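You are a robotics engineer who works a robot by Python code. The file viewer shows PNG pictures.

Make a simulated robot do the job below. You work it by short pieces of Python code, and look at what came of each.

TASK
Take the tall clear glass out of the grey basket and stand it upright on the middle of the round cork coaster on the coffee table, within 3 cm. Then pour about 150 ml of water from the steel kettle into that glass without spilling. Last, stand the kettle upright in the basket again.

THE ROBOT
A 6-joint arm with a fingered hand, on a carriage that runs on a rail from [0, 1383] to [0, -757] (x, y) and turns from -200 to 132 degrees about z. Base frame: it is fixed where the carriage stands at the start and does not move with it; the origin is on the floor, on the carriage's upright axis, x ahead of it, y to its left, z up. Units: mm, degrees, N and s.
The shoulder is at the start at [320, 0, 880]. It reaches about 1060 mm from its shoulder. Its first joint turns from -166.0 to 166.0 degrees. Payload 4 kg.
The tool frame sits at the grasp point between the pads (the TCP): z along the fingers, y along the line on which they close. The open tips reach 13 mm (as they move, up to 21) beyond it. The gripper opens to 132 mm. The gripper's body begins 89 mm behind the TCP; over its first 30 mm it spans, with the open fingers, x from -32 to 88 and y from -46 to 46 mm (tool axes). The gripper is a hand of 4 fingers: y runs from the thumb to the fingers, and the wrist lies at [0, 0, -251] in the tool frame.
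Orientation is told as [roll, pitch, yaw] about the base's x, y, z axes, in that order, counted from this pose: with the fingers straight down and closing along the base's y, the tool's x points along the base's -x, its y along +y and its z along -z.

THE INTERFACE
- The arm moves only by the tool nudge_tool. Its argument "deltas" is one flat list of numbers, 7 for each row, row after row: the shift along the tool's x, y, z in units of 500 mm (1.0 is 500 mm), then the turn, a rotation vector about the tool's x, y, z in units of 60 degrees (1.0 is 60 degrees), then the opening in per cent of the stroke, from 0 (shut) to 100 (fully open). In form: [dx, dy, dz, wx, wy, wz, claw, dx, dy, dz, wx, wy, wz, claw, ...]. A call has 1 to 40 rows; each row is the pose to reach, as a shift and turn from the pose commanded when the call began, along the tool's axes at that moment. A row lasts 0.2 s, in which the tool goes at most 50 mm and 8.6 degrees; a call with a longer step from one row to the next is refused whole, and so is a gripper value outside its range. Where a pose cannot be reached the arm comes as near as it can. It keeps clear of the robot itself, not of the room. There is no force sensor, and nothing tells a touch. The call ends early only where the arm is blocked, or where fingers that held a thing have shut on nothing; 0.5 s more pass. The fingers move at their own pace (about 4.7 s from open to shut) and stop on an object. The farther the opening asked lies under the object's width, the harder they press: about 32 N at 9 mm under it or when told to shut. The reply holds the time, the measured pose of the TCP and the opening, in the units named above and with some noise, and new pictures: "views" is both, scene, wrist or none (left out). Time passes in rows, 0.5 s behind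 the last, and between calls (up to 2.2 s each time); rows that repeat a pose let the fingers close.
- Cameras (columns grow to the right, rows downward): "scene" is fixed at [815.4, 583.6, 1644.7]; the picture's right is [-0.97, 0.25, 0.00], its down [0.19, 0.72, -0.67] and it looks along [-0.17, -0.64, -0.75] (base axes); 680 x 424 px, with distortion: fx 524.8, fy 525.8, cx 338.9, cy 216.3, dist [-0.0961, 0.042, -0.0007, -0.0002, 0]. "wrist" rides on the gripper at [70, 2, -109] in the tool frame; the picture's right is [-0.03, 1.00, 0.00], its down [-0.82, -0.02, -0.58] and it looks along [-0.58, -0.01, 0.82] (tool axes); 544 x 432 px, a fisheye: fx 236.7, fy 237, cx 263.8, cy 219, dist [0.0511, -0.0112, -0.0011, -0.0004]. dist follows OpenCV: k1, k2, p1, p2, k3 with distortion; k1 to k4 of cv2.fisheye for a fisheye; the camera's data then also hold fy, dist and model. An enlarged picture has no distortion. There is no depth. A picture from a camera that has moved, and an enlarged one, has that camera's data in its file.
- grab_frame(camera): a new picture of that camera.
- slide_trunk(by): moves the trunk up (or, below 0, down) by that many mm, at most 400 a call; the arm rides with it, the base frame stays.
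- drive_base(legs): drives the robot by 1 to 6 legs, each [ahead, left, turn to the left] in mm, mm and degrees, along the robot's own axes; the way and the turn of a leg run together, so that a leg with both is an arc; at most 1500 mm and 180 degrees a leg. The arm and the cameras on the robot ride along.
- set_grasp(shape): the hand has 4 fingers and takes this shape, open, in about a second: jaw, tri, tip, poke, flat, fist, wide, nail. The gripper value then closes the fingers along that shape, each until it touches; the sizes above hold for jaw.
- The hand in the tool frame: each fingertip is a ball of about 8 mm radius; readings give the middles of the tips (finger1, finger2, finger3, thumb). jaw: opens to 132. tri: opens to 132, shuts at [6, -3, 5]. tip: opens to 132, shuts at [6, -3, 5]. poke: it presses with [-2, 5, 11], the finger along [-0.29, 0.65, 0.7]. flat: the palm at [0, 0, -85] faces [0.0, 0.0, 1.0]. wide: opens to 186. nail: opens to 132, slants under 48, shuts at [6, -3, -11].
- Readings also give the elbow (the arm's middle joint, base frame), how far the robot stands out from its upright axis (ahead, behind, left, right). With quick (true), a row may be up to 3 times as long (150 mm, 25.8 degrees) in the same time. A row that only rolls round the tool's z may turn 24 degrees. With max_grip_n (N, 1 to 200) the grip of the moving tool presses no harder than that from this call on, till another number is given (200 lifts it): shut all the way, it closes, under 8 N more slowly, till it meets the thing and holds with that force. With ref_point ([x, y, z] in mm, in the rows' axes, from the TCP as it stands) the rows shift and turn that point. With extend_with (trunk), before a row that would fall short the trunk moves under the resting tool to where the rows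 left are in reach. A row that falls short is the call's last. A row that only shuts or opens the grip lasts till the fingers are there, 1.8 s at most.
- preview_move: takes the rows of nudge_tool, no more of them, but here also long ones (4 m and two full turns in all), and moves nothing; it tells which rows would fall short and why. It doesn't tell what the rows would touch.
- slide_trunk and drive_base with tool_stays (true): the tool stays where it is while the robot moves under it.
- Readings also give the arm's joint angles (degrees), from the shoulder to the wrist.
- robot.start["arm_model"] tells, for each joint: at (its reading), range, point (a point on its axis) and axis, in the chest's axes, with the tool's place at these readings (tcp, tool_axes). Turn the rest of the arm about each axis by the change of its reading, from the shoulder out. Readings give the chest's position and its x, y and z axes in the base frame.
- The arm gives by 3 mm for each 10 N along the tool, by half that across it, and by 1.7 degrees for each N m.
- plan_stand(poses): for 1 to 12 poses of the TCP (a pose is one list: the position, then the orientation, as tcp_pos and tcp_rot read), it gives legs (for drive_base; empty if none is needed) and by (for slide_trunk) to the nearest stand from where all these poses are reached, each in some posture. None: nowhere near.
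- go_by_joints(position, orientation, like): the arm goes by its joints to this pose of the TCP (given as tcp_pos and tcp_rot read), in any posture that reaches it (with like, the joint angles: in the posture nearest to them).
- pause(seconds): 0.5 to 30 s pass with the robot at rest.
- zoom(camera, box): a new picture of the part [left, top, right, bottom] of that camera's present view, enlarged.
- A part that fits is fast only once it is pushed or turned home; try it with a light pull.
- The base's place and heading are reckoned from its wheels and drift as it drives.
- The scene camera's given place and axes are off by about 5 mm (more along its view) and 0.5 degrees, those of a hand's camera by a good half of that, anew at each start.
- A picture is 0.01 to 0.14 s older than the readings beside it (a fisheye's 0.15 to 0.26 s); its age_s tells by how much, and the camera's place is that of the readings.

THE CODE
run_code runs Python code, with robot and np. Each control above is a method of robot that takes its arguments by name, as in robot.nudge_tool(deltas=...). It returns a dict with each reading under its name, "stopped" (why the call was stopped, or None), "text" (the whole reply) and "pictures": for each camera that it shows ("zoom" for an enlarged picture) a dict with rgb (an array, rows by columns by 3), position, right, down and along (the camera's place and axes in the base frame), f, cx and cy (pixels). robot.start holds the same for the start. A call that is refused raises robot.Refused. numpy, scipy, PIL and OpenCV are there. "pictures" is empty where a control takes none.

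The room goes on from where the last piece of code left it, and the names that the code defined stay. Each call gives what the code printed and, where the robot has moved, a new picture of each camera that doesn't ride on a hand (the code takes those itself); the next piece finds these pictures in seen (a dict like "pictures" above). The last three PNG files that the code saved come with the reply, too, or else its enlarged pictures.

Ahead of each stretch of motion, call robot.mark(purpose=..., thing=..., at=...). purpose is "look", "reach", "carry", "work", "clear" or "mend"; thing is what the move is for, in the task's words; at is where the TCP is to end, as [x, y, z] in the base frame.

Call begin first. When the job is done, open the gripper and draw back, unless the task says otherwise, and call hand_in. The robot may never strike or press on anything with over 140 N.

Request:
begin()

```text
The code runs in /workdir/runs/start0.
time: 0.0
tcp_pos: [726.4, -181.2, 992.1]
tcp_rot: [-0.1, 0.1, 0.0]
gripper_width: 132.0
shape: jaw
fingertips: [[17.9, 74.1, 4.5], [-18.1, 74.4, 5.4], [-18.1, -74.6, 4.8], [18.5, -73.8, 5.0]]
joint angles: [24.0, 4.2, 0.0, 100.5, 0.0, 75.3, -114.0]
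elbow: [383.7, -29.8, 1300.7]
trunk travel left (down, up): [-195.0, 434.0]
robot x, y, heading: [-0.5, 0.5, -0.1]
stands out: [778.0, 300.0, 1613.0, 987.0]
chest position: [319.3, -0.0, 879.6]
chest axes: [[1.0, 0.0, 0.0], [0.0, 1.0, 0.0], [0.0, 0.0, 1.0]]
at 0 s; pictures: scene
```

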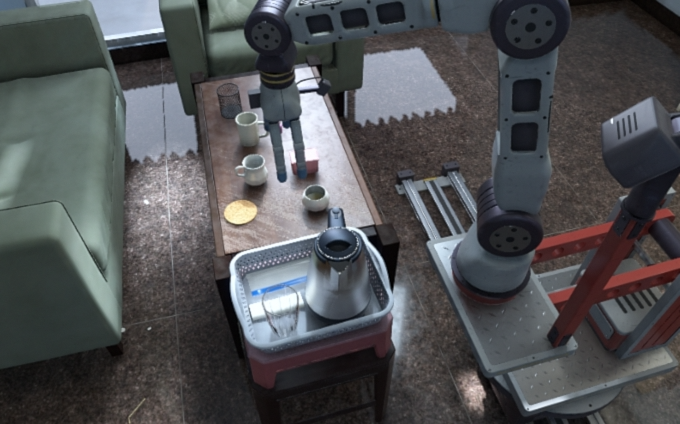

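```python
import json
from PIL import Image
s=robot.start
print({k:v for k,v in s.items() if k not in('pictures','text')})
def save(p,name,scale=1):
    im=Image.fromarray(np.asarray(p['rgb']).astype('uint8'))
    if scale!=1: im=im.resize((int(im.width*scale),int(im.height*scale)),Image.LANCZOS)
    im.save(name)
w=robot.grab_frame(camera='wrist')['pictures']['wrist']
print({k:v for k,v in w.items() if k!='rgb'})
sc=robot.grab_frame(camera='scene')['pictures']['scene']
print({k:v for k,v in sc.items() if k!='rgb'})
save(w,'w.png',2); save(sc,'s.png',2)
z=robot.zoom(camera='scene',box=[210,190,410,380])['pictures']['zoom']
print({k:v for k,v in z.items() if k!='rgb'}, z['rgb'].shape)
save(z,'z.png')
```

```text
{'stopped': None, 'time': 0.0, 'tcp_pos': [726.4, -181.2, 992.1], 'tcp_rot': [-0.1, 0.1, 0.0], 'gripper_width': 132.0, 'shape': 'jaw', 'fingertips': [[17.9, 74.1, 4.5], [-18.1, 74.4, 5.4], [-18.1, -74.6, 4.8], [18.5, -73.8, 5.0]], 'joint angles': [24.0, 4.2, 0.0, 100.5, 0.0, 75.3, -114.0], 'elbow': [383.7, -29.8, 1300.7], 'trunk travel left (down, up)': [-195.0, 434.0], 'robot x, y, heading': [-0.5, 0.5, -0.1], 'stands out': [778.0, 300.0, 1613.0, 987.0], 'chest position': [319.3, -0.0, 879.6], 'chest axes': [[1.0, 0.0, 0.0], [0.0, 1.0, 0.0], [0.0, 0.0, 1.0]], 'arm_model': {'at': [23.95, 4.2, 0.0, 100.47, -0.01, 75.32, -113.95], 'range': [[-164.0, 164.0], [-84.0, 118.0], [0.0, 0.0], [2.0, 147.0], [-164.0, 164.0], [-115.0, 115.0], [-172.0, 172.0]], 'point': [[0.0, 0.0, -162.5], [0.0, 0.0, 0.0], [8.5, -3.8, 126.9], [64.9, -28.8, 419.9], [180.5, -80.2, 428.2], [406.6, -180.6, 363.4], [406.6, -180.6, 293.4]], 'axis': [[0.0, 0.0, -1.0], [0.4059, 0.9139, 0.0], [0.0, 0.0, 0.0], [0.4059, 0.9139, 0.0], [0.8841, -0.3927, -0.2534], [0.4059, 0.9139, -0.0001], [0.0, -0.0001,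 -1.0]], 'slides': [False, False, False, False, False, False, False], 'tcp': [406.6, -180.6, 112.1], 'tool_axes': [[-1.0, 0.0, 0.0], [0.0, 1.0, -0.0001], [0.0, -0.0001, -1.0]]}}
{'position': array([ 656.5, -178.2, 1100.4]), 'right': array([2.400e-02, 9.997e-01, 3.000e-04]), 'down': array([ 0.8167, -0.0198,  0.5766]), 'along': array([ 0.5764, -0.0136, -0.817 ]), 'f': 236.7, 'cx': 263.8, 'cy': 219.0, 'fy': 237.0, 'dist': array([ 0.0511, -0.0112, -0.0011, -0.0004]), 'model': 'fisheye', 'age_s': 0.251}
{'position': array([ 815.4,  583.6, 1644.7]), 'right': array([-0.9672,  0.2542,  0.    ]), 'down': array([ 0.1894,  0.7209, -0.6666]), 'along': array([-0.1694, -0.6447, -0.7454]), 'f': 524.8, 'cx': 338.9, 'cy': 216.3, 'fy': 525.8, 'dist': array([-0.0961,  0.042 , -0.0007, -0.0002,  0.    ]), 'model': 'radial', 'age_s': 0.052}
{'position': array([ 815.4,  583.6, 1644.7]), 'right': array([-0.9672,  0.2542,  0.    ]), 'down': array([ 0.1894,  0.7209, -0.6666]), 'along': array([-0.1694, -0.6447, -0.7454]), 'f': 1155.7, 'cx': 404.8, 'cy': 58.0, 'age_s': 0.052} (423, 680, 3)
at 0 s; pictures: w.png, s.png, z.png
```

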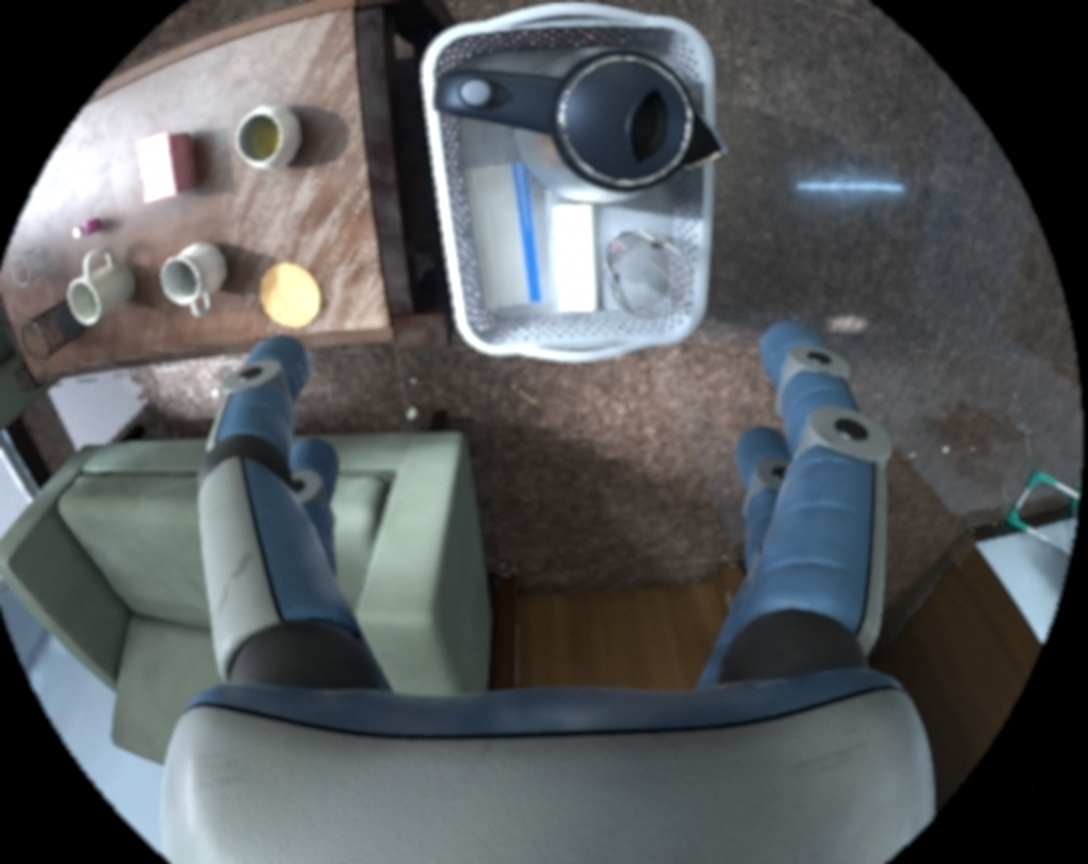

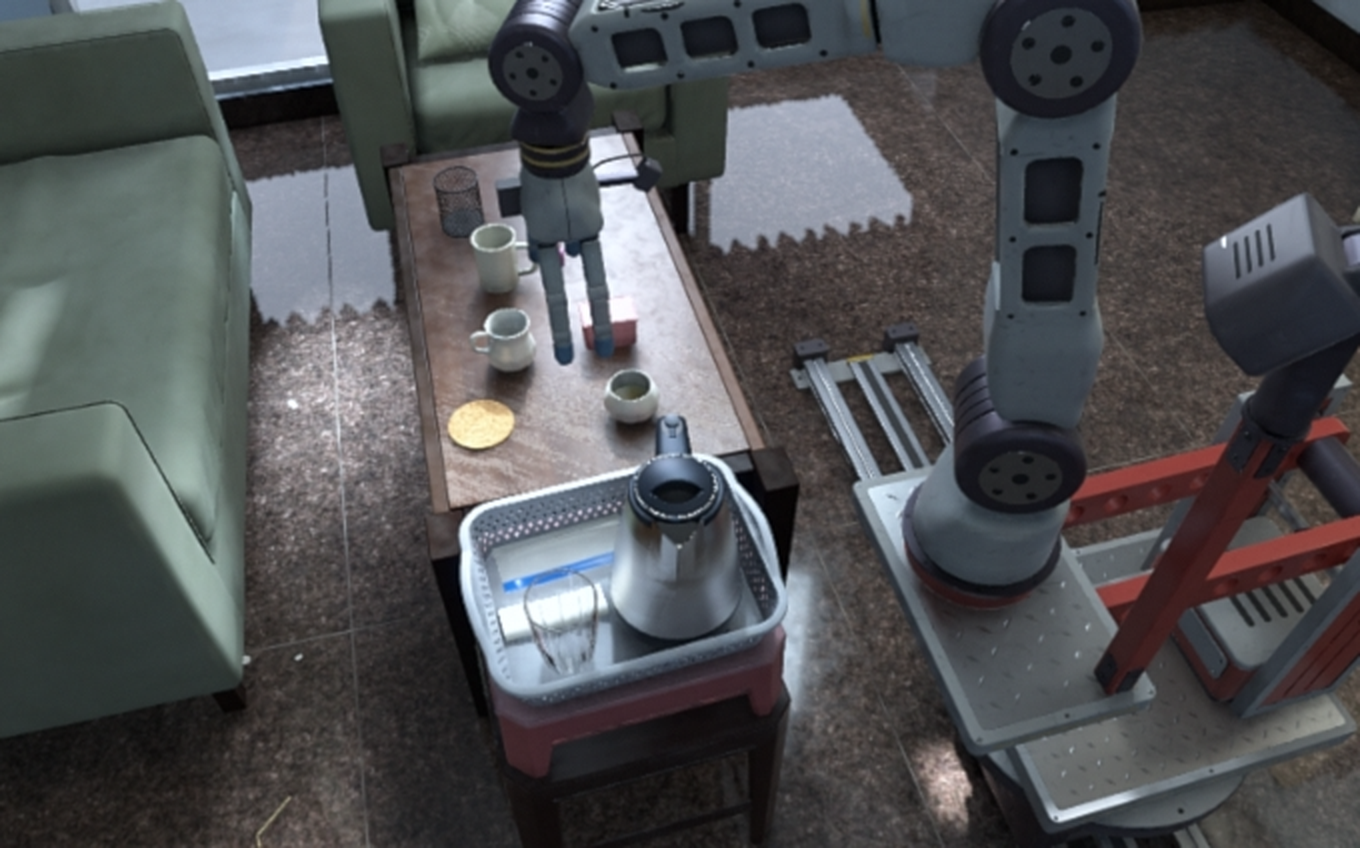

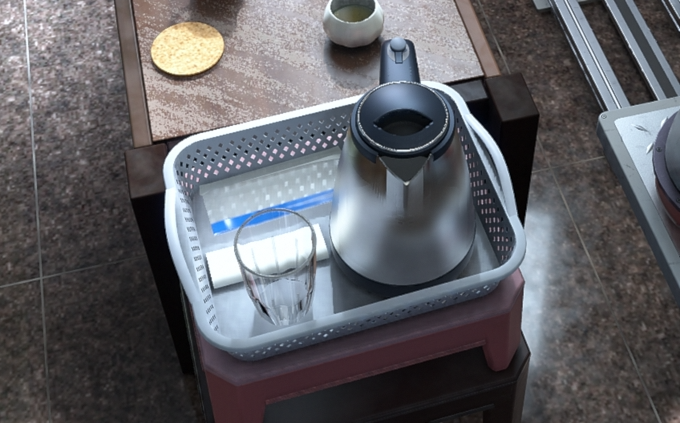

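```python
import cv2
from scipy.spatial.transform import Rotation as Rot
def ray(p,u,v):
    fy=p.get('fy',p['f']); K=np.array([[p['f'],0,p['cx']],[0,fy,p['cy']],[0,0,1.]])
    pt=np.array([[[u,v]]],float)
    m=p.get('model')
    if m=='fisheye': x,y=cv2.fisheye.undistortPoints(pt,K,np.array(p['dist'],float))[0,0]
    elif m=='radial': x,y=cv2.undistortPoints(pt,K,np.array(p['dist'],float))[0,0]
    else: x,y=(u-p['cx'])/p['f'],(v-p['cy'])/fy
    d=np.array(p['right'])*x+np.array(p['down'])*y+np.array(p['along'])
    return np.array(p['position'],float),d/np.linalg.norm(d)
def proj(p,P):
    P=np.atleast_2d(np.array(P,float))-np.array(p['position'])
    C=np.stack([P@np.array(p['right']),P@np.array(p['down']),P@np.array(p['along'])],1)
    fy=p.get('fy',p['f']); K=np.array([[p['f'],0,p['cx']],[0,fy,p['cy']],[0,0,1.]])
    m=p.get('model')
    if m=='fisheye':
        r=np.hypot(C[:,0],C[:,1]); th=np.arctan2(r,C[:,2]); k=p['dist']
        td=th*(1+k[0]*th**2+k[1]*th**4+k[2]*th**6+k[3]*th**8)
        return np.stack([p['f']*td*C[:,0]/r+p['cx'],fy*td*C[:,1]/r+p['cy']],1)
    if m=='radial': return cv2.projectPoints(C,np.zeros(3),np.zeros(3),K,np.array(p['dist'],float))[0][:,0]
    return np.stack([p['f']*C[:,0]/C[:,2]+p['cx'],fy*C[:,1]/C[:,2]+p['cy']],1)
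def tri(*obs):
    A=np.zeros((3,3));b=np.zeros(3);R=[ray(*o) for o in obs]
    for o,d in R:
        M=np.eye(3)-np.outer(d,d);A+=M;b+=M@o
    P=np.linalg.solve(A,b)
    return P.round(1),[round(float(np.linalg.norm(np.cross(P-o,d))),1) for o,d in R]
def onz(p,u,v,z):
    o,d=ray(p,u,v);return (o+d*(z-o[2])/d[2]).round(1)
def zoom(cam,box,name,scale=1):
    z=robot.zoom(camera=cam,box=box)['pictures']['zoom'];save(z,name,scale);print(name,z['rgb'].shape,z['f'],z['cx'],z['cy']);return z
zs_g=zoom('scene',[235,268,335,352],'a.png',2)
zs_k=zoom('scene',[285,200,390,330],'b.png',2)
zw_b=zoom('wrist',[200,0,380,190],'c.png',2)
```

```text
a.png (423, 680, 3) 2606.8 610.2 -256.7
b.png (423, 680, 3) 1703.4 344.6 52.7
c.png (544, 544, 3) 426.8 193.6 596.6
at 0 s; pictures: a.png, b.png, c.png
```

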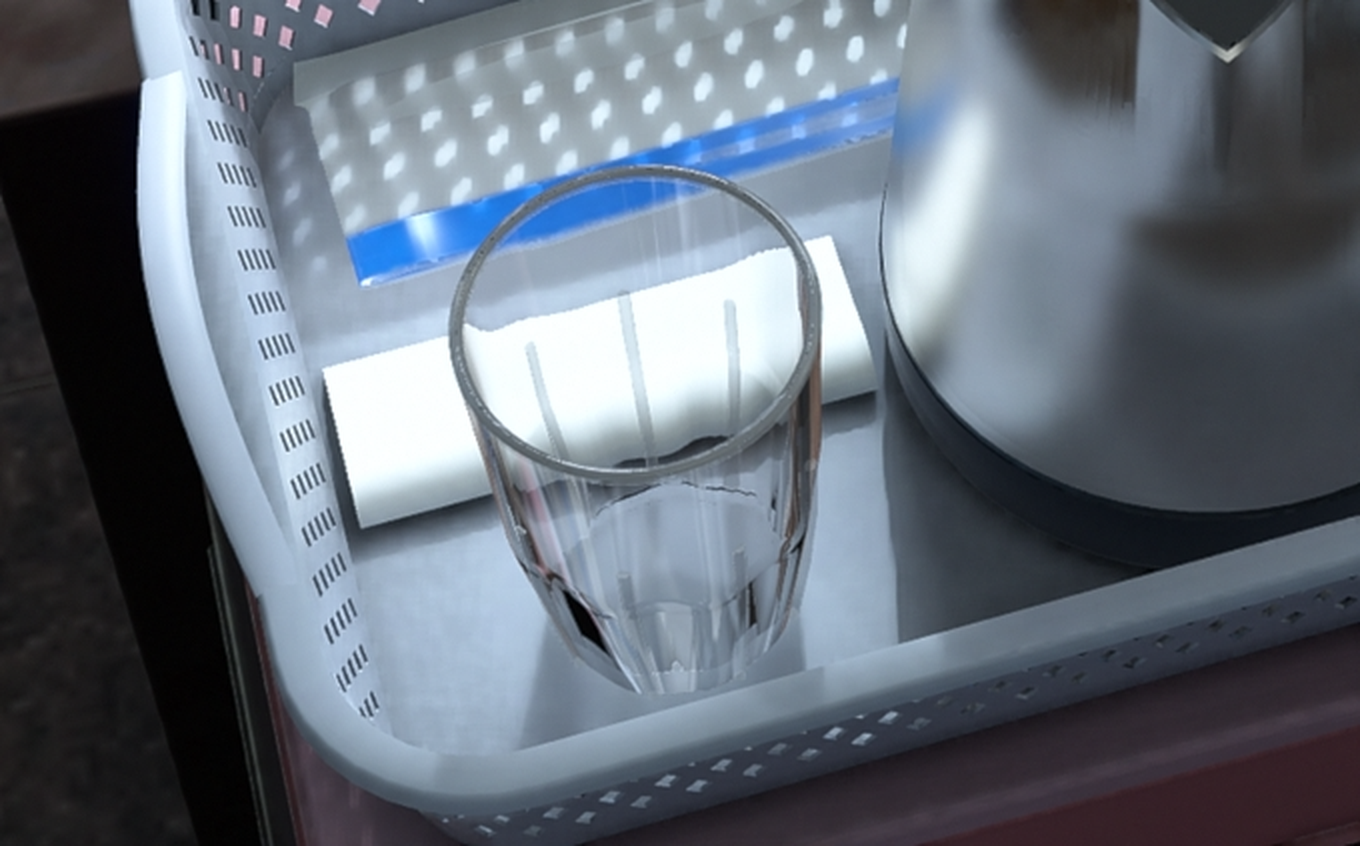

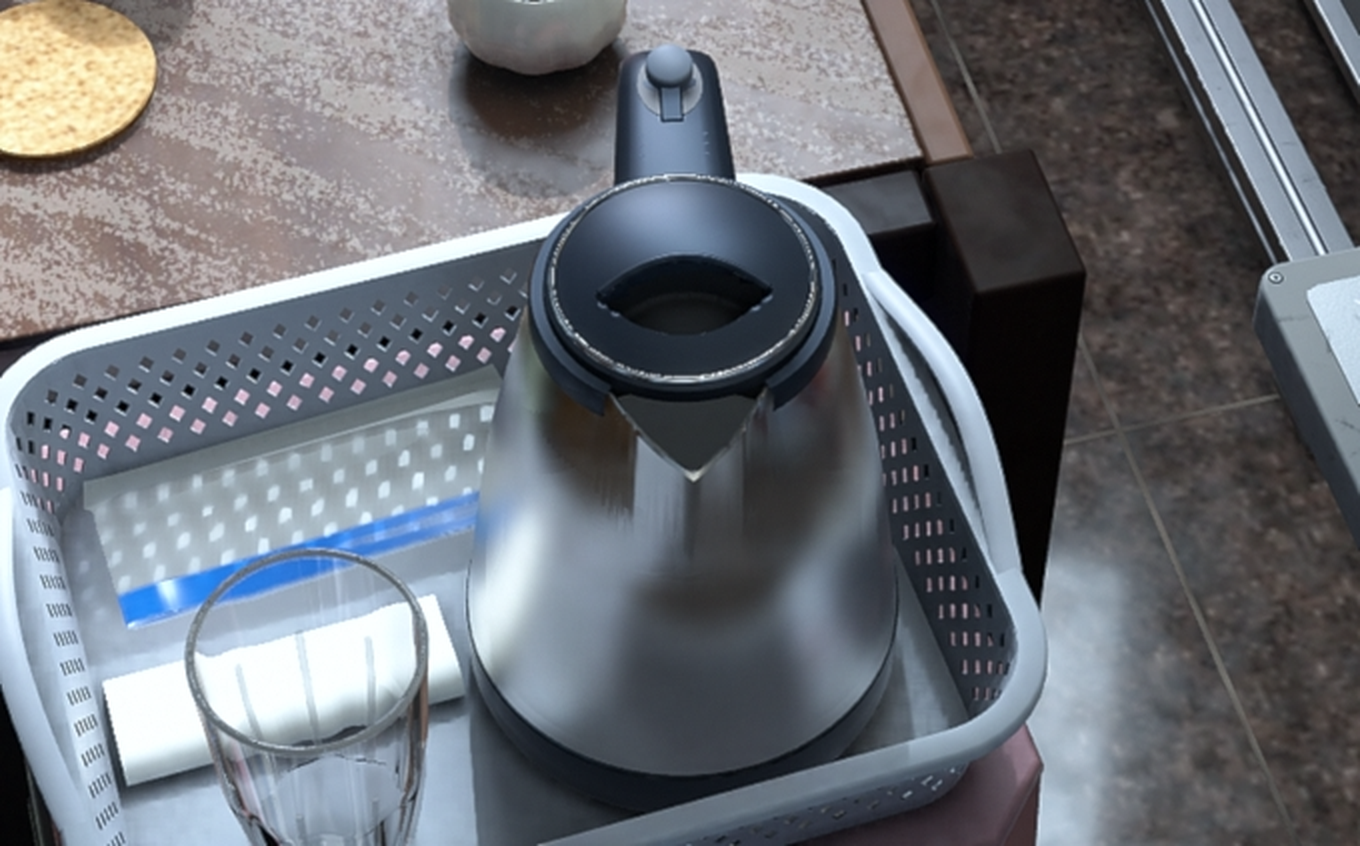

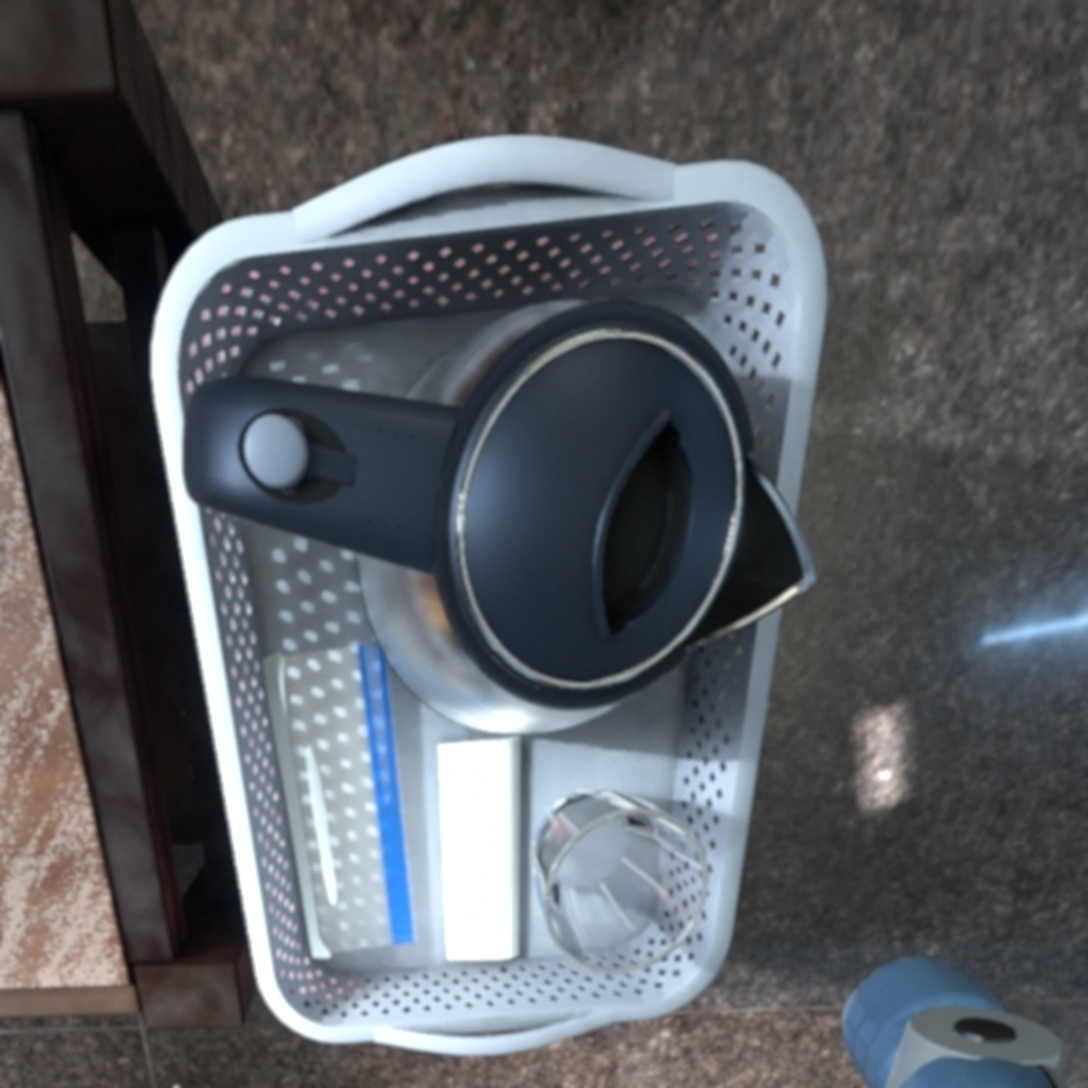

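```python
def t2(pa,a,pb,b,sa=2,sb=2):
    return tri((pa,(a[0]+.5)/sa-.5,(a[1]+.5)/sa-.5),(pb,(b[0]+.5)/sb-.5,(b[1]+.5)/sb-.5))
for k in ('position','right','down','along'): print(k,zw_b[k],zs_k[k])
print('spout',t2(zs_k,(693,480),zw_b,(814,582)))
print('knob',t2(zs_k,(669,63),zw_b,(274,449)))
print('lid eye R',t2(zs_k,(773,293),zw_b,(668,417)))
print('lid eye L',t2(zs_k,(597,297),zw_b,(608,634)))
print('blue end',t2(zs_g,(362,286),zw_b,(413,941)))
print('white c1',t2(zs_g,(325,370),zw_b,(446,960)))
print('white c2',t2(zs_g,(362,527),zw_b,(518,958)))
print('white c3',t2(zs_g,(830,238),zw_b,(439,743)))
print('white c4',t2(zs_g,(876,390),zw_b,(519,738)))
print('glass rim',t2(zs_g,(636,320),zw_b,(628,889)))
print('coaster',t2(sc,(481,424),w,(290,295)))
zw_g=zoom('wrist',[290,100,360,170],'a.png',2)
zw_c=zoom('wrist',[70,40,230,190],'b.png',2)
zs_c=zoom('scene',[205,140,345,260],'c.png',2)
```

```text
position [ 656.5 -178.2 1100.4] [ 815.4  583.6 1644.7]
right [2.400e-02 9.997e-01 3.000e-04] [-0.9672  0.2542  0.    ]
down [ 0.8167 -0.0198  0.5766] [ 0.1894  0.7209 -0.6666]
along [ 0.5764 -0.0136 -0.817 ] [-0.1694 -0.6447 -0.7454]
spout (array([654.6, -35. , 749.4]), [2.8, 2.8])
knob (array([ 616.8, -212.2,  749.9]), [2.8, 2.8])
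lid eye R (array([612.6, -93.4, 760.7]), [3.6, 3.6])
lid eye L (array([ 668. , -105.2,  763. ]), [1.8, 1.8])
blue end (array([ 842.3, -164.9,  545.8]), [2.6, 2.6])
white c1 (array([ 855. , -142.9,  546.3]), [3.0, 3.0])
white c2 (array([853.2, -95.4, 549.1]), [3.6, 3.6])
white c3 (array([ 726.8, -149.3,  544.7]), [2.5, 2.5])
white c4 (array([ 725.1, -103. ,  544.7]), [2.6, 2.6])
glass rim (array([780.7, -60.3, 662.3]), [0.7, 0.7])
coaster (array([ 835. , -530.3,  468. ]), [2.1, 2.1])
a.png (544, 544, 3) 1504.3 -161.1 860.1
b.png (544, 544, 3) 454.1 609.2 581.0
c.png (423, 680, 3) 1842.0 566.0 269.2
at 0 s; pictures: a.png, b.png, c.png
```

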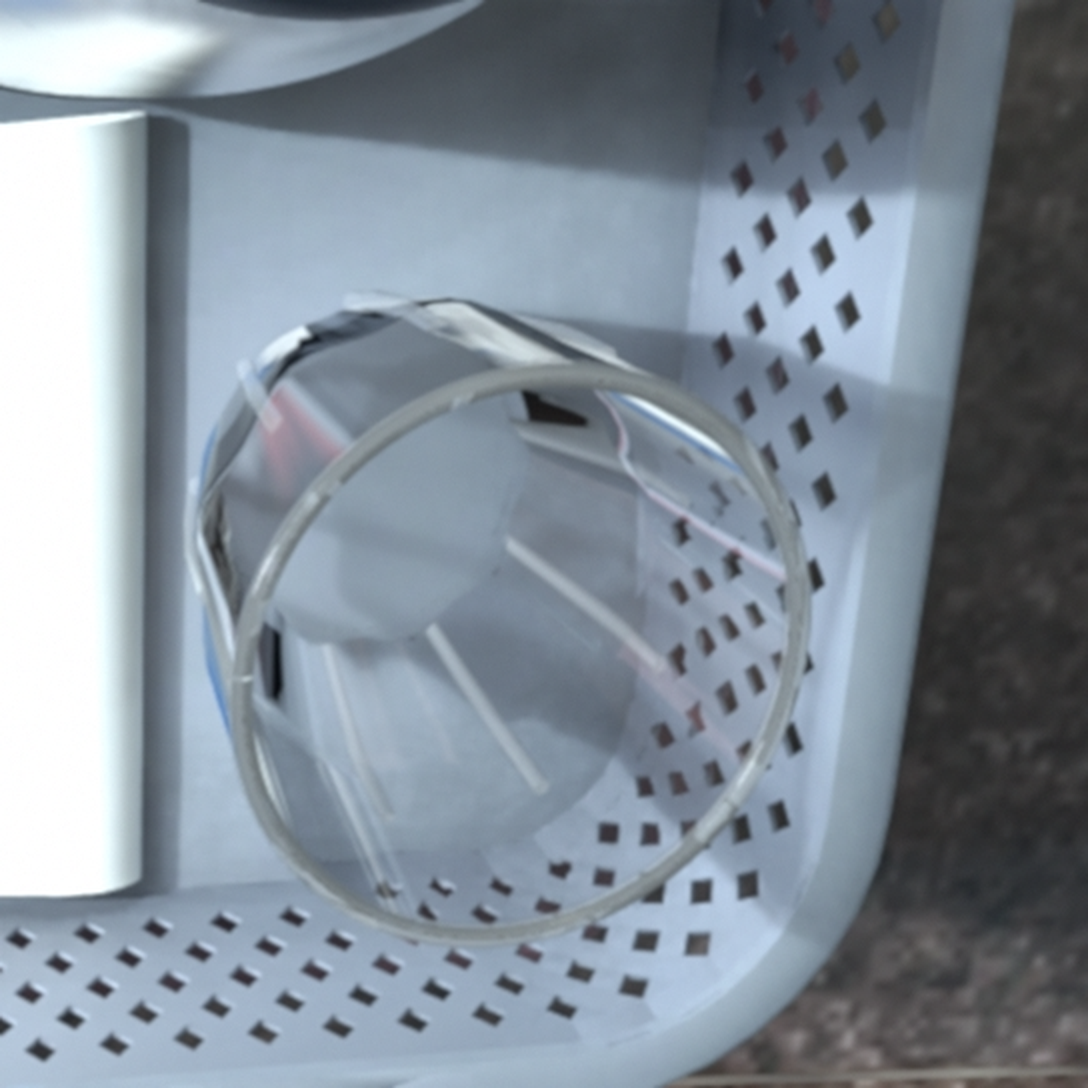

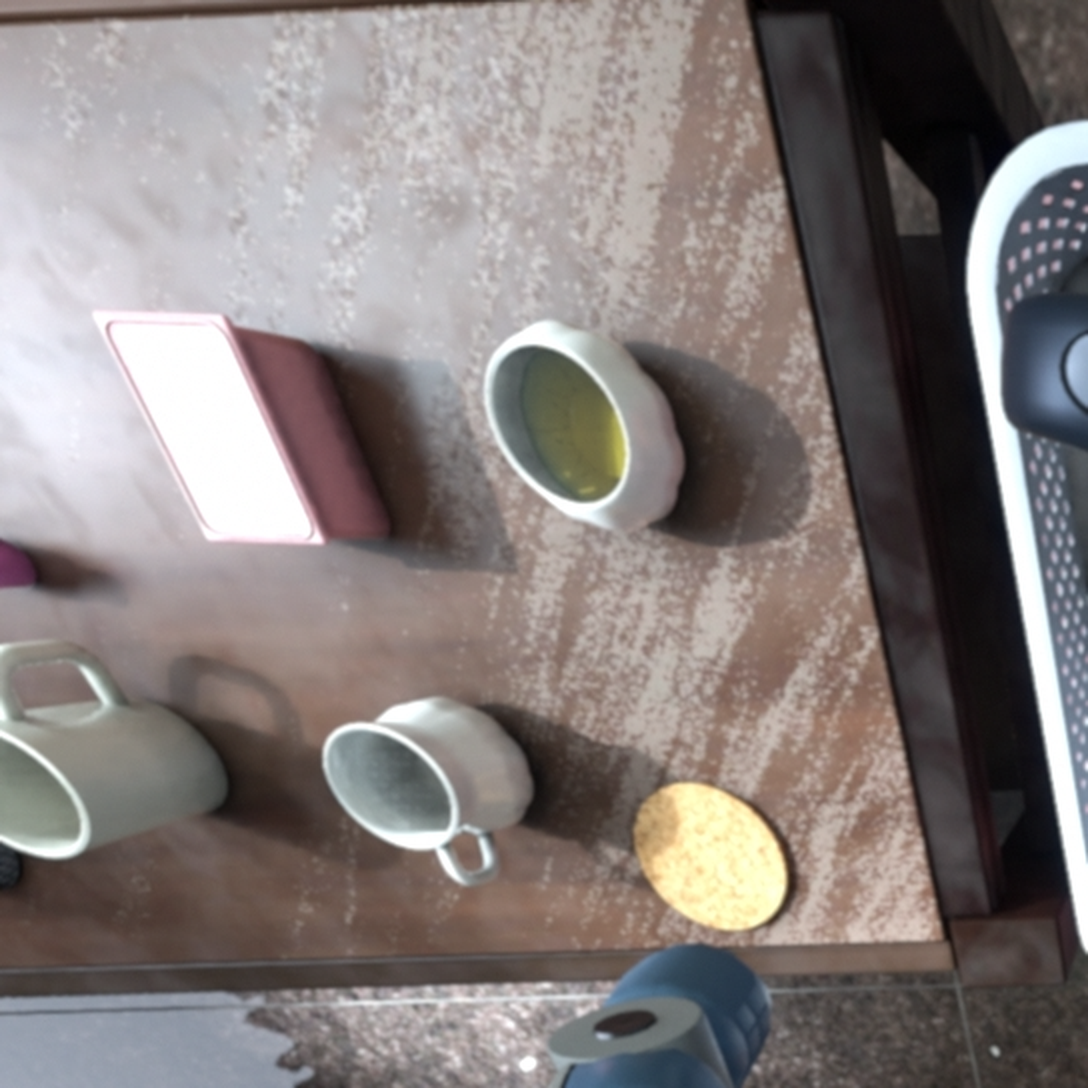

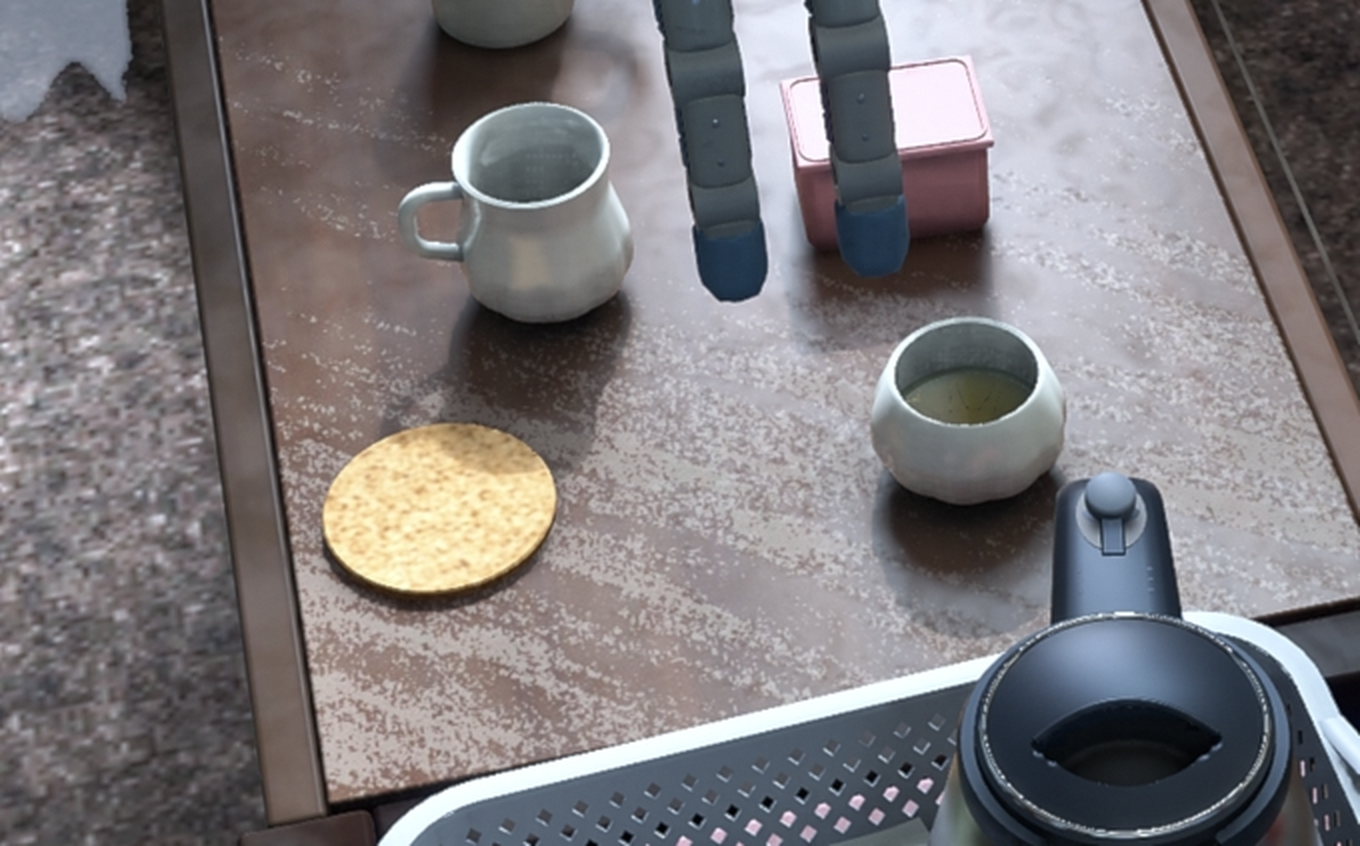

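```python
from scipy.optimize import least_squares
def px(pts,s=2): return (np.array(pts,float)+.5)/s-.5
def circ_on(p,pts,z):
    P=np.array([onz(p,u,v,z) for u,v in pts])[:,:2]
    A=np.c_[2*P,np.ones(len(P))];x=np.linalg.lstsq(A,(P**2).sum(1),rcond=None)[0]
    r=np.sqrt(x[2]+x[0]**2+x[1]**2);return x[:2].round(1),round(r,1),np.std(np.linalg.norm(P-x[:2],axis=1)).round(2)
rim_s=px([(449,335),(470,255),(540,190),(650,164),(750,191),(805,250),(822,310),(800,385),(740,445),(620,479),(520,452),(467,398)])
rim_w=px([(229,690),(255,570),(340,455),(460,385),(570,363),(700,402),(785,490),(811,610),(770,770),(650,890),(490,946),(350,915),(262,825)])
for z in (650,660,670): print(z,circ_on(zs_g,rim_s,z),circ_on(zw_g,rim_w,z))
co_s=px([(323,515),(350,460),(400,431),(455,423),(520,442),(556,495),(530,550),(470,585),(420,592),(355,572)])
co_w=px([(634,830),(650,797),(690,783),(745,803),(780,845),(789,880),(772,918),(735,930),(680,910),(645,870)])
for z in (455,465,475): print(z,circ_on(zs_c,co_s,z),circ_on(zw_c,co_w,z))
lid_s=px([(548,280),(580,212),(680,175),(780,208),(820,280),(780,352),(685,381),(585,350)])
lid_w=px([(456,520),(490,410),(610,329),(700,370),(744,490),(700,620),(580,689),(490,640)])
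for z in (745,755,765): print(z,circ_on(zs_k,lid_s,z),circ_on(zw_b,lid_w,z))
print('bowl rim',t2(zs_c,(967,371),zw_c,(556,424)))
print('mug rim',t2(zs_c,(531,154),zw_c,(391,785)))
print('box',t2(zs_c,(993,143),zw_c,(222,315)),t2(zs_c,(970,57),zw_c,(94,312)),t2(zs_c,(781,82),zw_c,(207,540)))
print('table corner',t2(zs_c,(329,802),zw_c,(944,939)))
for z in (600,610,620,630):
    print(z,'far rim',onz(zs_k,150,143,z),onz(zw_b,100,350,z),'near rim',onz(zs_g,450,338,z),onz(zw_g,470,200,z))
```

```text
650 (array([779.8, -68.7]), np.float64(41.6), np.float64(0.25)) (array([788.3, -57.8]), np.float64(42.1), np.float64(0.31))
660 (array([780.1, -62.2]), np.float64(41.2), np.float64(0.23)) (array([785.4, -60.4]), np.float64(41.2), np.float64(0.31))
670 (array([780.5, -55.6]), np.float64(40.7), np.float64(0.24)) (array([782.5, -63.1]), np.float64(40.2), np.float64(0.31))
455 (array([ 833.1, -541.4]), np.float64(50.1), np.float64(0.46)) (array([ 842.4, -538.8]), np.float64(51.3), np.float64(0.38))
465 (array([ 833. , -531.9]), np.float64(49.6), np.float64(0.46)) (array([ 839.5, -533.2]), np.float64(50.5), np.float64(0.38))
475 (array([ 832.8, -522.5]), np.float64(49.2), np.float64(0.44)) (array([ 836.6, -527.6]), np.float64(49.7), np.float64(0.36))
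745 (array([ 632.7, -120.2]), np.float64(45.5), np.float64(0.54)) (array([ 640.7, -108.8]), np.float64(46.3), np.float64(0.5))
755 (array([ 634.7, -112.4]), np.float64(44.9), np.float64(0.52)) (array([ 641.1, -110.7]), np.float64(45.0), np.float64(0.49))
765 (array([ 636.7, -104.6]), np.float64(44.4), np.float64(0.51)) (array([ 641.6, -112.7]), np.float64(43.7), np.float64(0.47))
bowl rim (array([ 604.9, -511.3,  509.5]), [3.4, 3.4])
mug rim (array([ 766.3, -651.1,  551.9]), [2.6, 2.6])
box (array([ 558.7, -661.7,  499.2]), [3.8, 3.8]) (array([ 556.6, -719.2,  503.2]), [4.2, 4.2]) (array([ 648.2, -705. ,  522.5]), [4.6, 4.6])
table corner (array([ 898.9, -383.5,  464.4]), [1.9, 1.9])
600 far rim [ 750.  -266.8  600. ] [ 699.7 -274.5  600. ] near rim [737.7   6.4 600. ] [763.2  15.7 600. ]
610 far rim [ 750.6 -258.7  610. ] [ 698.8 -272.6  610. ] near rim [738.4  11.9 610. ] [761.   11.8 610. ]
620 far rim [ 751.3 -250.5  620. ] [ 698.  -270.7  620. ] near rim [739.2  17.4 620. ] [758.9   7.9 620. ]
630 far rim [ 751.9 -242.4  630. ] [ 697.1 -268.7  630. ] near rim [739.9  23.  630. ] [756.8   4.  630. ]
at 0 s; pictures: none, as the robot has not moved
```

```python
from scipy.spatial.transform import Slerp, RotationSpline
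from scipy.interpolate import CubicSpline, PchipInterpolator
am=robot.start['arm_model'];chest=np.array([320,0,880.])
R0=np.diag([-1.,1,-1])
def Rrpy(r): return Rot.from_euler('xyz',r,degrees=True).as_matrix()@R0
def rpy(R): return Rot.from_matrix(R@R0.T).as_euler('xyz',degrees=True)
J=[0,1,3,4,5,6]
def fk(q,ch=None):
    ch=chest if ch is None else ch
    R=np.eye(3);t=np.zeros(3);pts=[]
    for i,j in enumerate(J):
        a=np.array(am['axis'][j]);a=a/np.linalg.norm(a);p=np.array(am['point'][j])
        pts.append(R@p+t+ch)
        Rj=Rot.from_rotvec(a*np.radians(q[i]-am['at'][j])).as_matrix()
        t=t+R@(p-Rj@p);R=R@Rj
    return R@np.array(am['tcp'])+t+ch,R@np.array(am['tool_axes']).T,pts
lo=np.array([am['range'][j][0] for j in J]);hi=np.array([am['range'][j][1] for j in J])
def ik(P,R,q0,ch=None):
    def f(q):
        p,r,_=fk(q,ch);return np.r_[p-P,300*Rot.from_matrix(r@R.T).as_rotvec()]
    o=least_squares(f,np.clip(q0,lo+.01,hi-.01),bounds=(lo,hi));return o.x,np.linalg.norm(o.fun)
q0=np.array([am['at'][j] for j in J])
def Rk(az,pitch):  # tool z toward azimuth az, pitched down by pitch, camera on top
    a,p=np.radians([az,pitch]);z=np.array([np.cos(a)*np.cos(p),np.sin(a)*np.cos(p),-np.sin(p)]);x=np.array([np.cos(a)*np.sin(p),np.sin(a)*np.sin(p),np.cos(p)])
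    return np.c_[x,np.cross(z,x),z]
q=q0
for P,R in [([783,-61,760],Rrpy([0,0,-90])),([783,-61,641],Rrpy([0,0,-180])),([836,-532,565],Rrpy([0,0,-180])),([700,-450,700],Rk(50,60)),([617,-215,690],Rk(78,45)),([617,-215,690],Rk(78,20)),([617,-215,690],Rk(78,0)),([595,-320,690],Rk(78,0)),([617,-215,800],Rk(78,0)),([640,-330,800],Rk(30,0)),([670,-435,750],Rk(-30,0)),([760,-490,760],Rk(-30,45)),([810,-515,800],Rk(-30,85))]:
    q,e=ik(np.array(P,float),R,q);print(P,q.round(0),round(e,1))
def draw(p,curves,name,scale=2):
    im=np.array(Image.fromarray(np.asarray(p['rgb']).astype('uint8')).resize((p['rgb'].shape[1]*scale,p['rgb'].shape[0]*scale),Image.LANCZOS))
    for c,col in curves:
        uv=(proj(p,c)+.5)*scale-.5
        for u,v in uv: cv2.circle(im,(int(round(u)),int(round(v))),1,col,-1)
    Image.fromarray(im).save(name)
def circle(c,r,n=48):
    a=np.linspace(0,2*np.pi,n,endpoint=False);return np.array(c,float)+r*np.c_[np.cos(a),np.sin(a),0*a]
draw(zs_g,[(circle([780.1,-61.5,661],41.2),(255,0,0)),(circle([780.1,-61.5,600],37),(0,255,0)),(circle([780.1,-61.5,535],27),(255,255,0))],'a.png')
draw(zw_g,[(circle([785.1,-60.7,661],41.2),(255,0,0)),(circle([785.1,-60.7,600],37),(0,255,0)),(circle([785.1,-60.7,535],27),(255,255,0))],'b.png')
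```

```text
[783, -61, 760] [  8.  20. 118.  -0.  42.  -8.] 0.0
[783, -61, 641] [  8.  33. 121.  -0.  26.  82.] 0.0
[836, -532, 565] [46. 69. 56. -0. 55. 44.] 0.0
[700, -450, 700] [ 61.  45.  90.  32.  61. -41.] 0.0
[617, -215, 690] [ 56.  36. 121.  35.  63. -72.] 0.0
[617, -215, 690] [ 61.  50. 111.  38.  84. -78.] 0.0
[617, -215, 690] [ 62.  62. 104.  41. 101. -81.] 0.0
[595, -320, 690] [ 69.  67.  87.  36. 112. -75.] 0.0
[617, -215, 800] [ 62.  48. 110.  42. 107. -75.] 0.0
[640, -330, 800] [ 77.  45. 120.  73.  95. -75.] 0.0
[670, -435, 750] [ 67.  49. 139. 143.  96. -95.] 0.0
[760, -490, 760] [ 54.  30. 116. 115.  19. -44.] 0.0
[810, -515, 800] [ 42.  42.  75. 164. -56. -93.] 77.1
at 0 s; pictures: a.png, b.png
```

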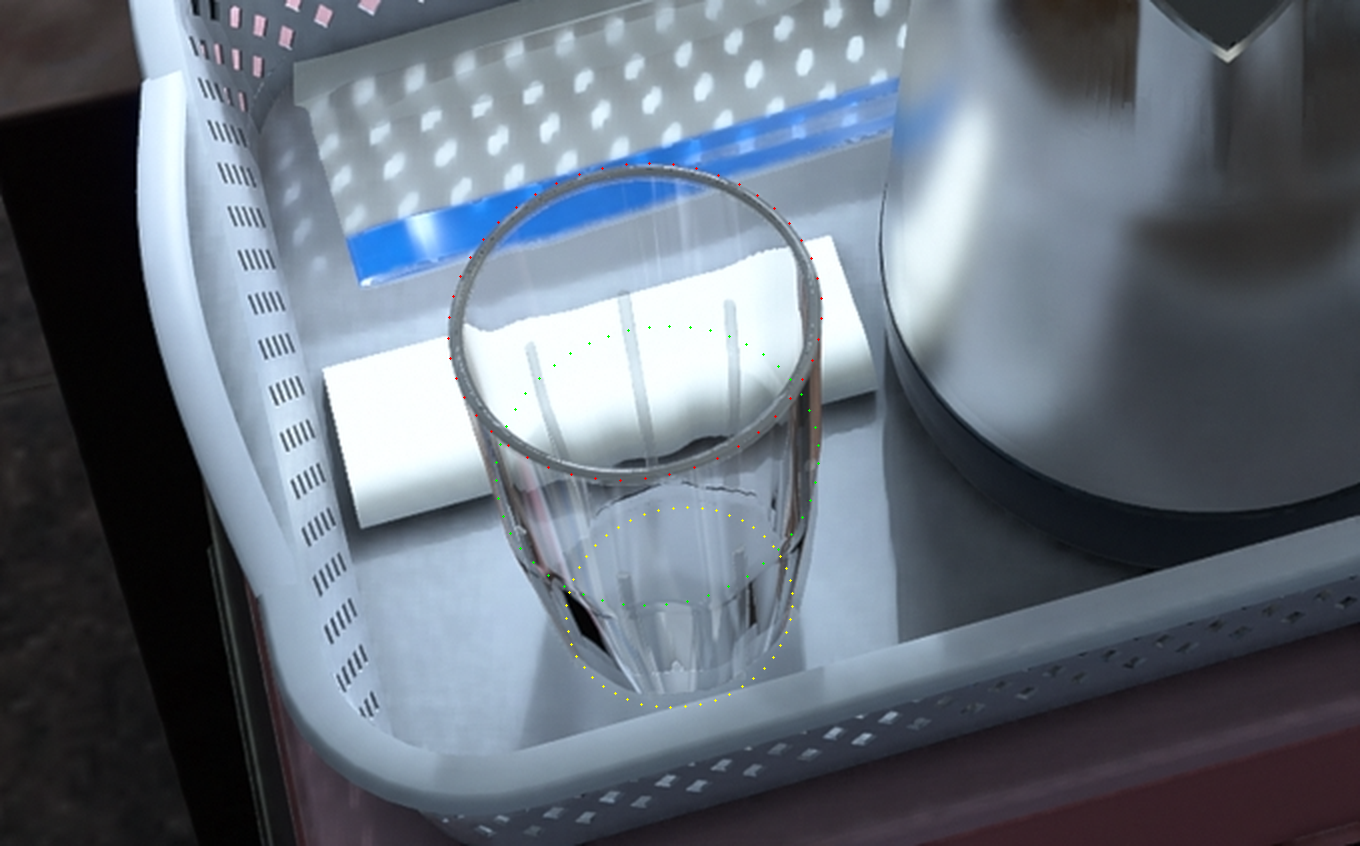

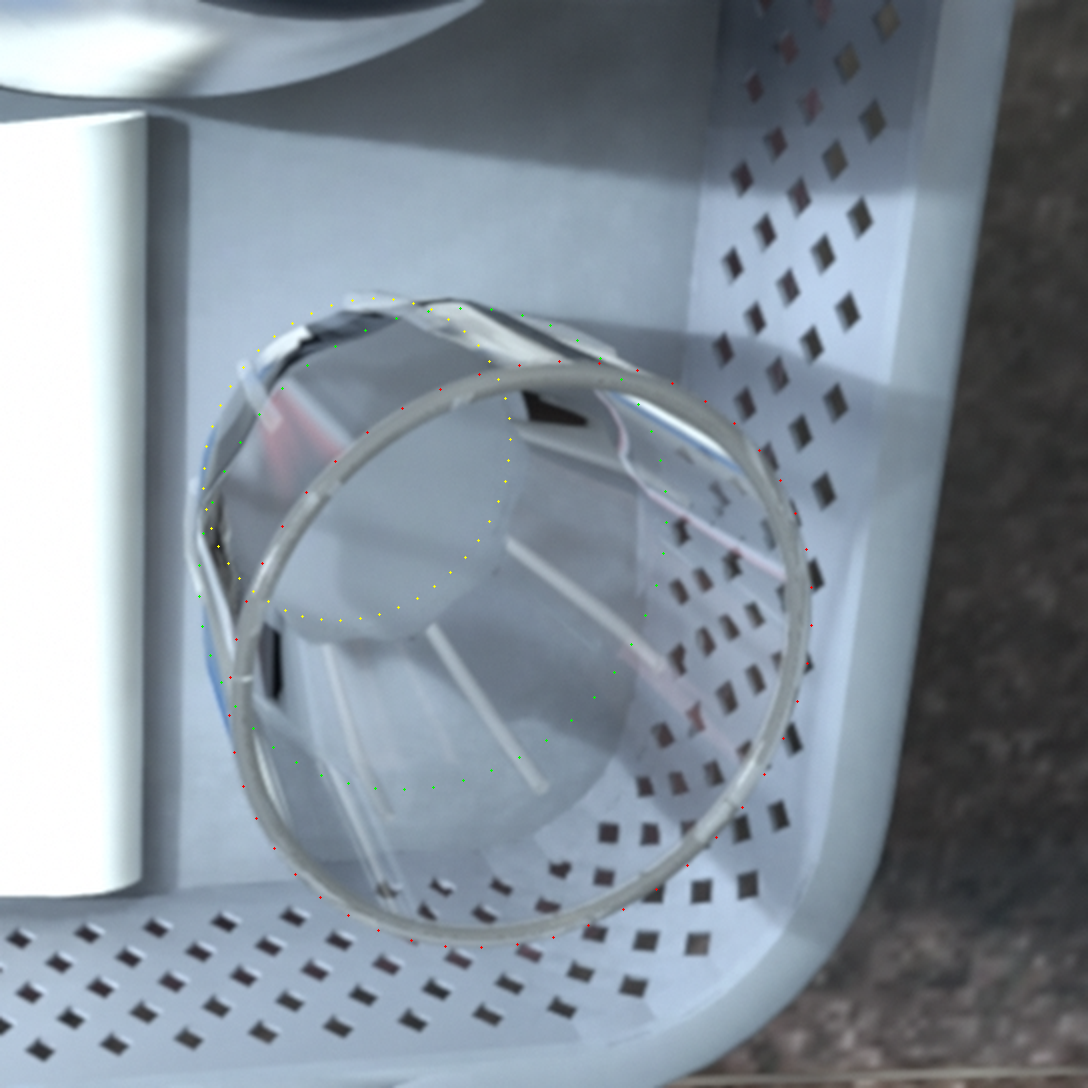

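```python
cmd={'P':np.array([726.5,-180.7,992.1]),'R':Rrpy([0,0,0]),'g':100.}
def rows_of(poses):
    d=[]
    for P,R,g in poses:
        d+=list(cmd['R'].T@(np.array(P)-cmd['P'])/500)+list(np.degrees(Rot.from_matrix(cmd['R'].T@R).as_rotvec())/60)+[float(np.clip(g,0,100))]
    return [float(x) for x in d]
def path(wps,v=35,wv=7,ramp=3):
    Ps=[cmd['P']]+[np.array(x[0],float) for x in wps];Rs=[cmd['R']]+[x[1] for x in wps];gs=[cmd['g']]+[x[2] for x in wps]
    seg=[max(np.linalg.norm(Ps[i+1]-Ps[i])/v,np.degrees(Rot.from_matrix(Rs[i].T@Rs[i+1]).magnitude())/wv,1e-3) for i in range(len(wps))]
    t=np.r_[0,np.cumsum(seg)];fp=PchipInterpolator(t,np.array(Ps));fr=Slerp(t,Rot.from_matrix(np.array(Rs)))
    tt=np.linspace(0,t[-1],600);pp=fp(tt);rr=fr(tt)
    ds=np.maximum(np.linalg.norm(np.diff(pp,axis=0),axis=1)/v,np.degrees((rr[:-1].inv()*rr[1:]).magnitude())/wv)+1e-9;S=np.r_[0,np.cumsum(ds)]
    n=1
    while True:
        k=np.arange(n);sp=np.minimum(1,np.minimum(k+1,n-k)/(ramp+1.))
        if sp.sum()>=S[-1]:break
        n+=1
    ts=np.clip(np.interp(np.cumsum(sp)/sp.sum()*S[-1],S,tt),0,t[-1])
    return [(fp(x),fr(x).as_matrix(),np.interp(x,t,gs)) for x in ts]
def show(r): print({k:r.get(k) for k in('stopped','time','tcp_pos','tcp_rot','gripper_width','fingertips','joint angles','chest position')})
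def run(poses,**kw):
    global last
    assert len(poses)<=40,len(poses)
    r=robot.nudge_tool(deltas=rows_of(poses),**kw);last=r
    if r['stopped']: print(r['text']);cmd.update(P=np.array(r['tcp_pos']),R=Rrpy(r['tcp_rot']),g=poses[-1][2])
    else: cmd.update(P=np.array(poses[-1][0],float),R=poses[-1][1],g=poses[-1][2])
    show(r);return r
views=[dict(w=w,s=sc,r=robot.start)]
def snap():
    a=robot.grab_frame(camera='wrist');b=robot.grab_frame(camera='scene')
    v=dict(w=a['pictures']['wrist'],s=b['pictures']['scene'],r=last,cmd=dict(cmd));views.append(v);save(v['w'],'w.png',2);return v
def boxof(p,pts,m=4):
    uv=proj(p,pts);H,W=p['rgb'].shape[:2]
    return [int(max(0,uv[:,0].min()-m)),int(max(0,uv[:,1].min()-m)),int(min(W,uv[:,0].max()+m)),int(min(H,uv[:,1].max()+m))]
zs_h0=robot.zoom(camera='scene',box=[245,120,335,190])['pictures']['zoom']
ps=path([([755,-150,905],Rrpy([0,0,-90]),100),([780,-105,800],Rrpy([0,0,-179.9]),88)],v=40,wv=8.3,ramp=2)
print(len(ps),robot.preview_move(deltas=rows_of(ps))['text'])
robot.mark(purpose='reach',thing='tall clear glass',at=[783,-61,641])
run(ps);v1=snap()
z1k=zoom('wrist',boxof(v1['w'],[[600,-260,540],[600,-260,770],[650,-30,770],[720,-100,540]]),'a.png',2)
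z1g=zoom('wrist',boxof(v1['w'],np.r_[circle([783,-61,661],50),[[860,-170,545],[720,-170,545]]]),'b.png',2)
```

```text
24 every row is in reach
fingertips at the last pose, as now bent (base frame): [[798.0, -179.0, 795.0], [762.0, -179.0, 795.0], [762.0, -31.0, 795.0], [798.0, -31.0, 795.0]]
{'stopped': None, 'time': 5.3, 'tcp_pos': [779.9, -105.2, 798.9], 'tcp_rot': [0.0, -0.1, 179.9], 'gripper_width': 114.0, 'fingertips': [[18.5, 66.2, 5.0], [-18.2, 65.3, 5.1], [-17.8, -66.3, 4.0], [18.0, -66.2, 5.0]], 'joint angles': [12.8, 17.6, 0.0, 114.4, -0.2, 48.1, 77.4], 'chest position': [319.3, -0.0, 879.6]}
a.png (544, 544, 3) 547.6 185.8 225.4
b.png (544, 544, 3) 772.4 359.9 646.0
at 5 s; pictures: scene, w.png, a.png, b.png
```

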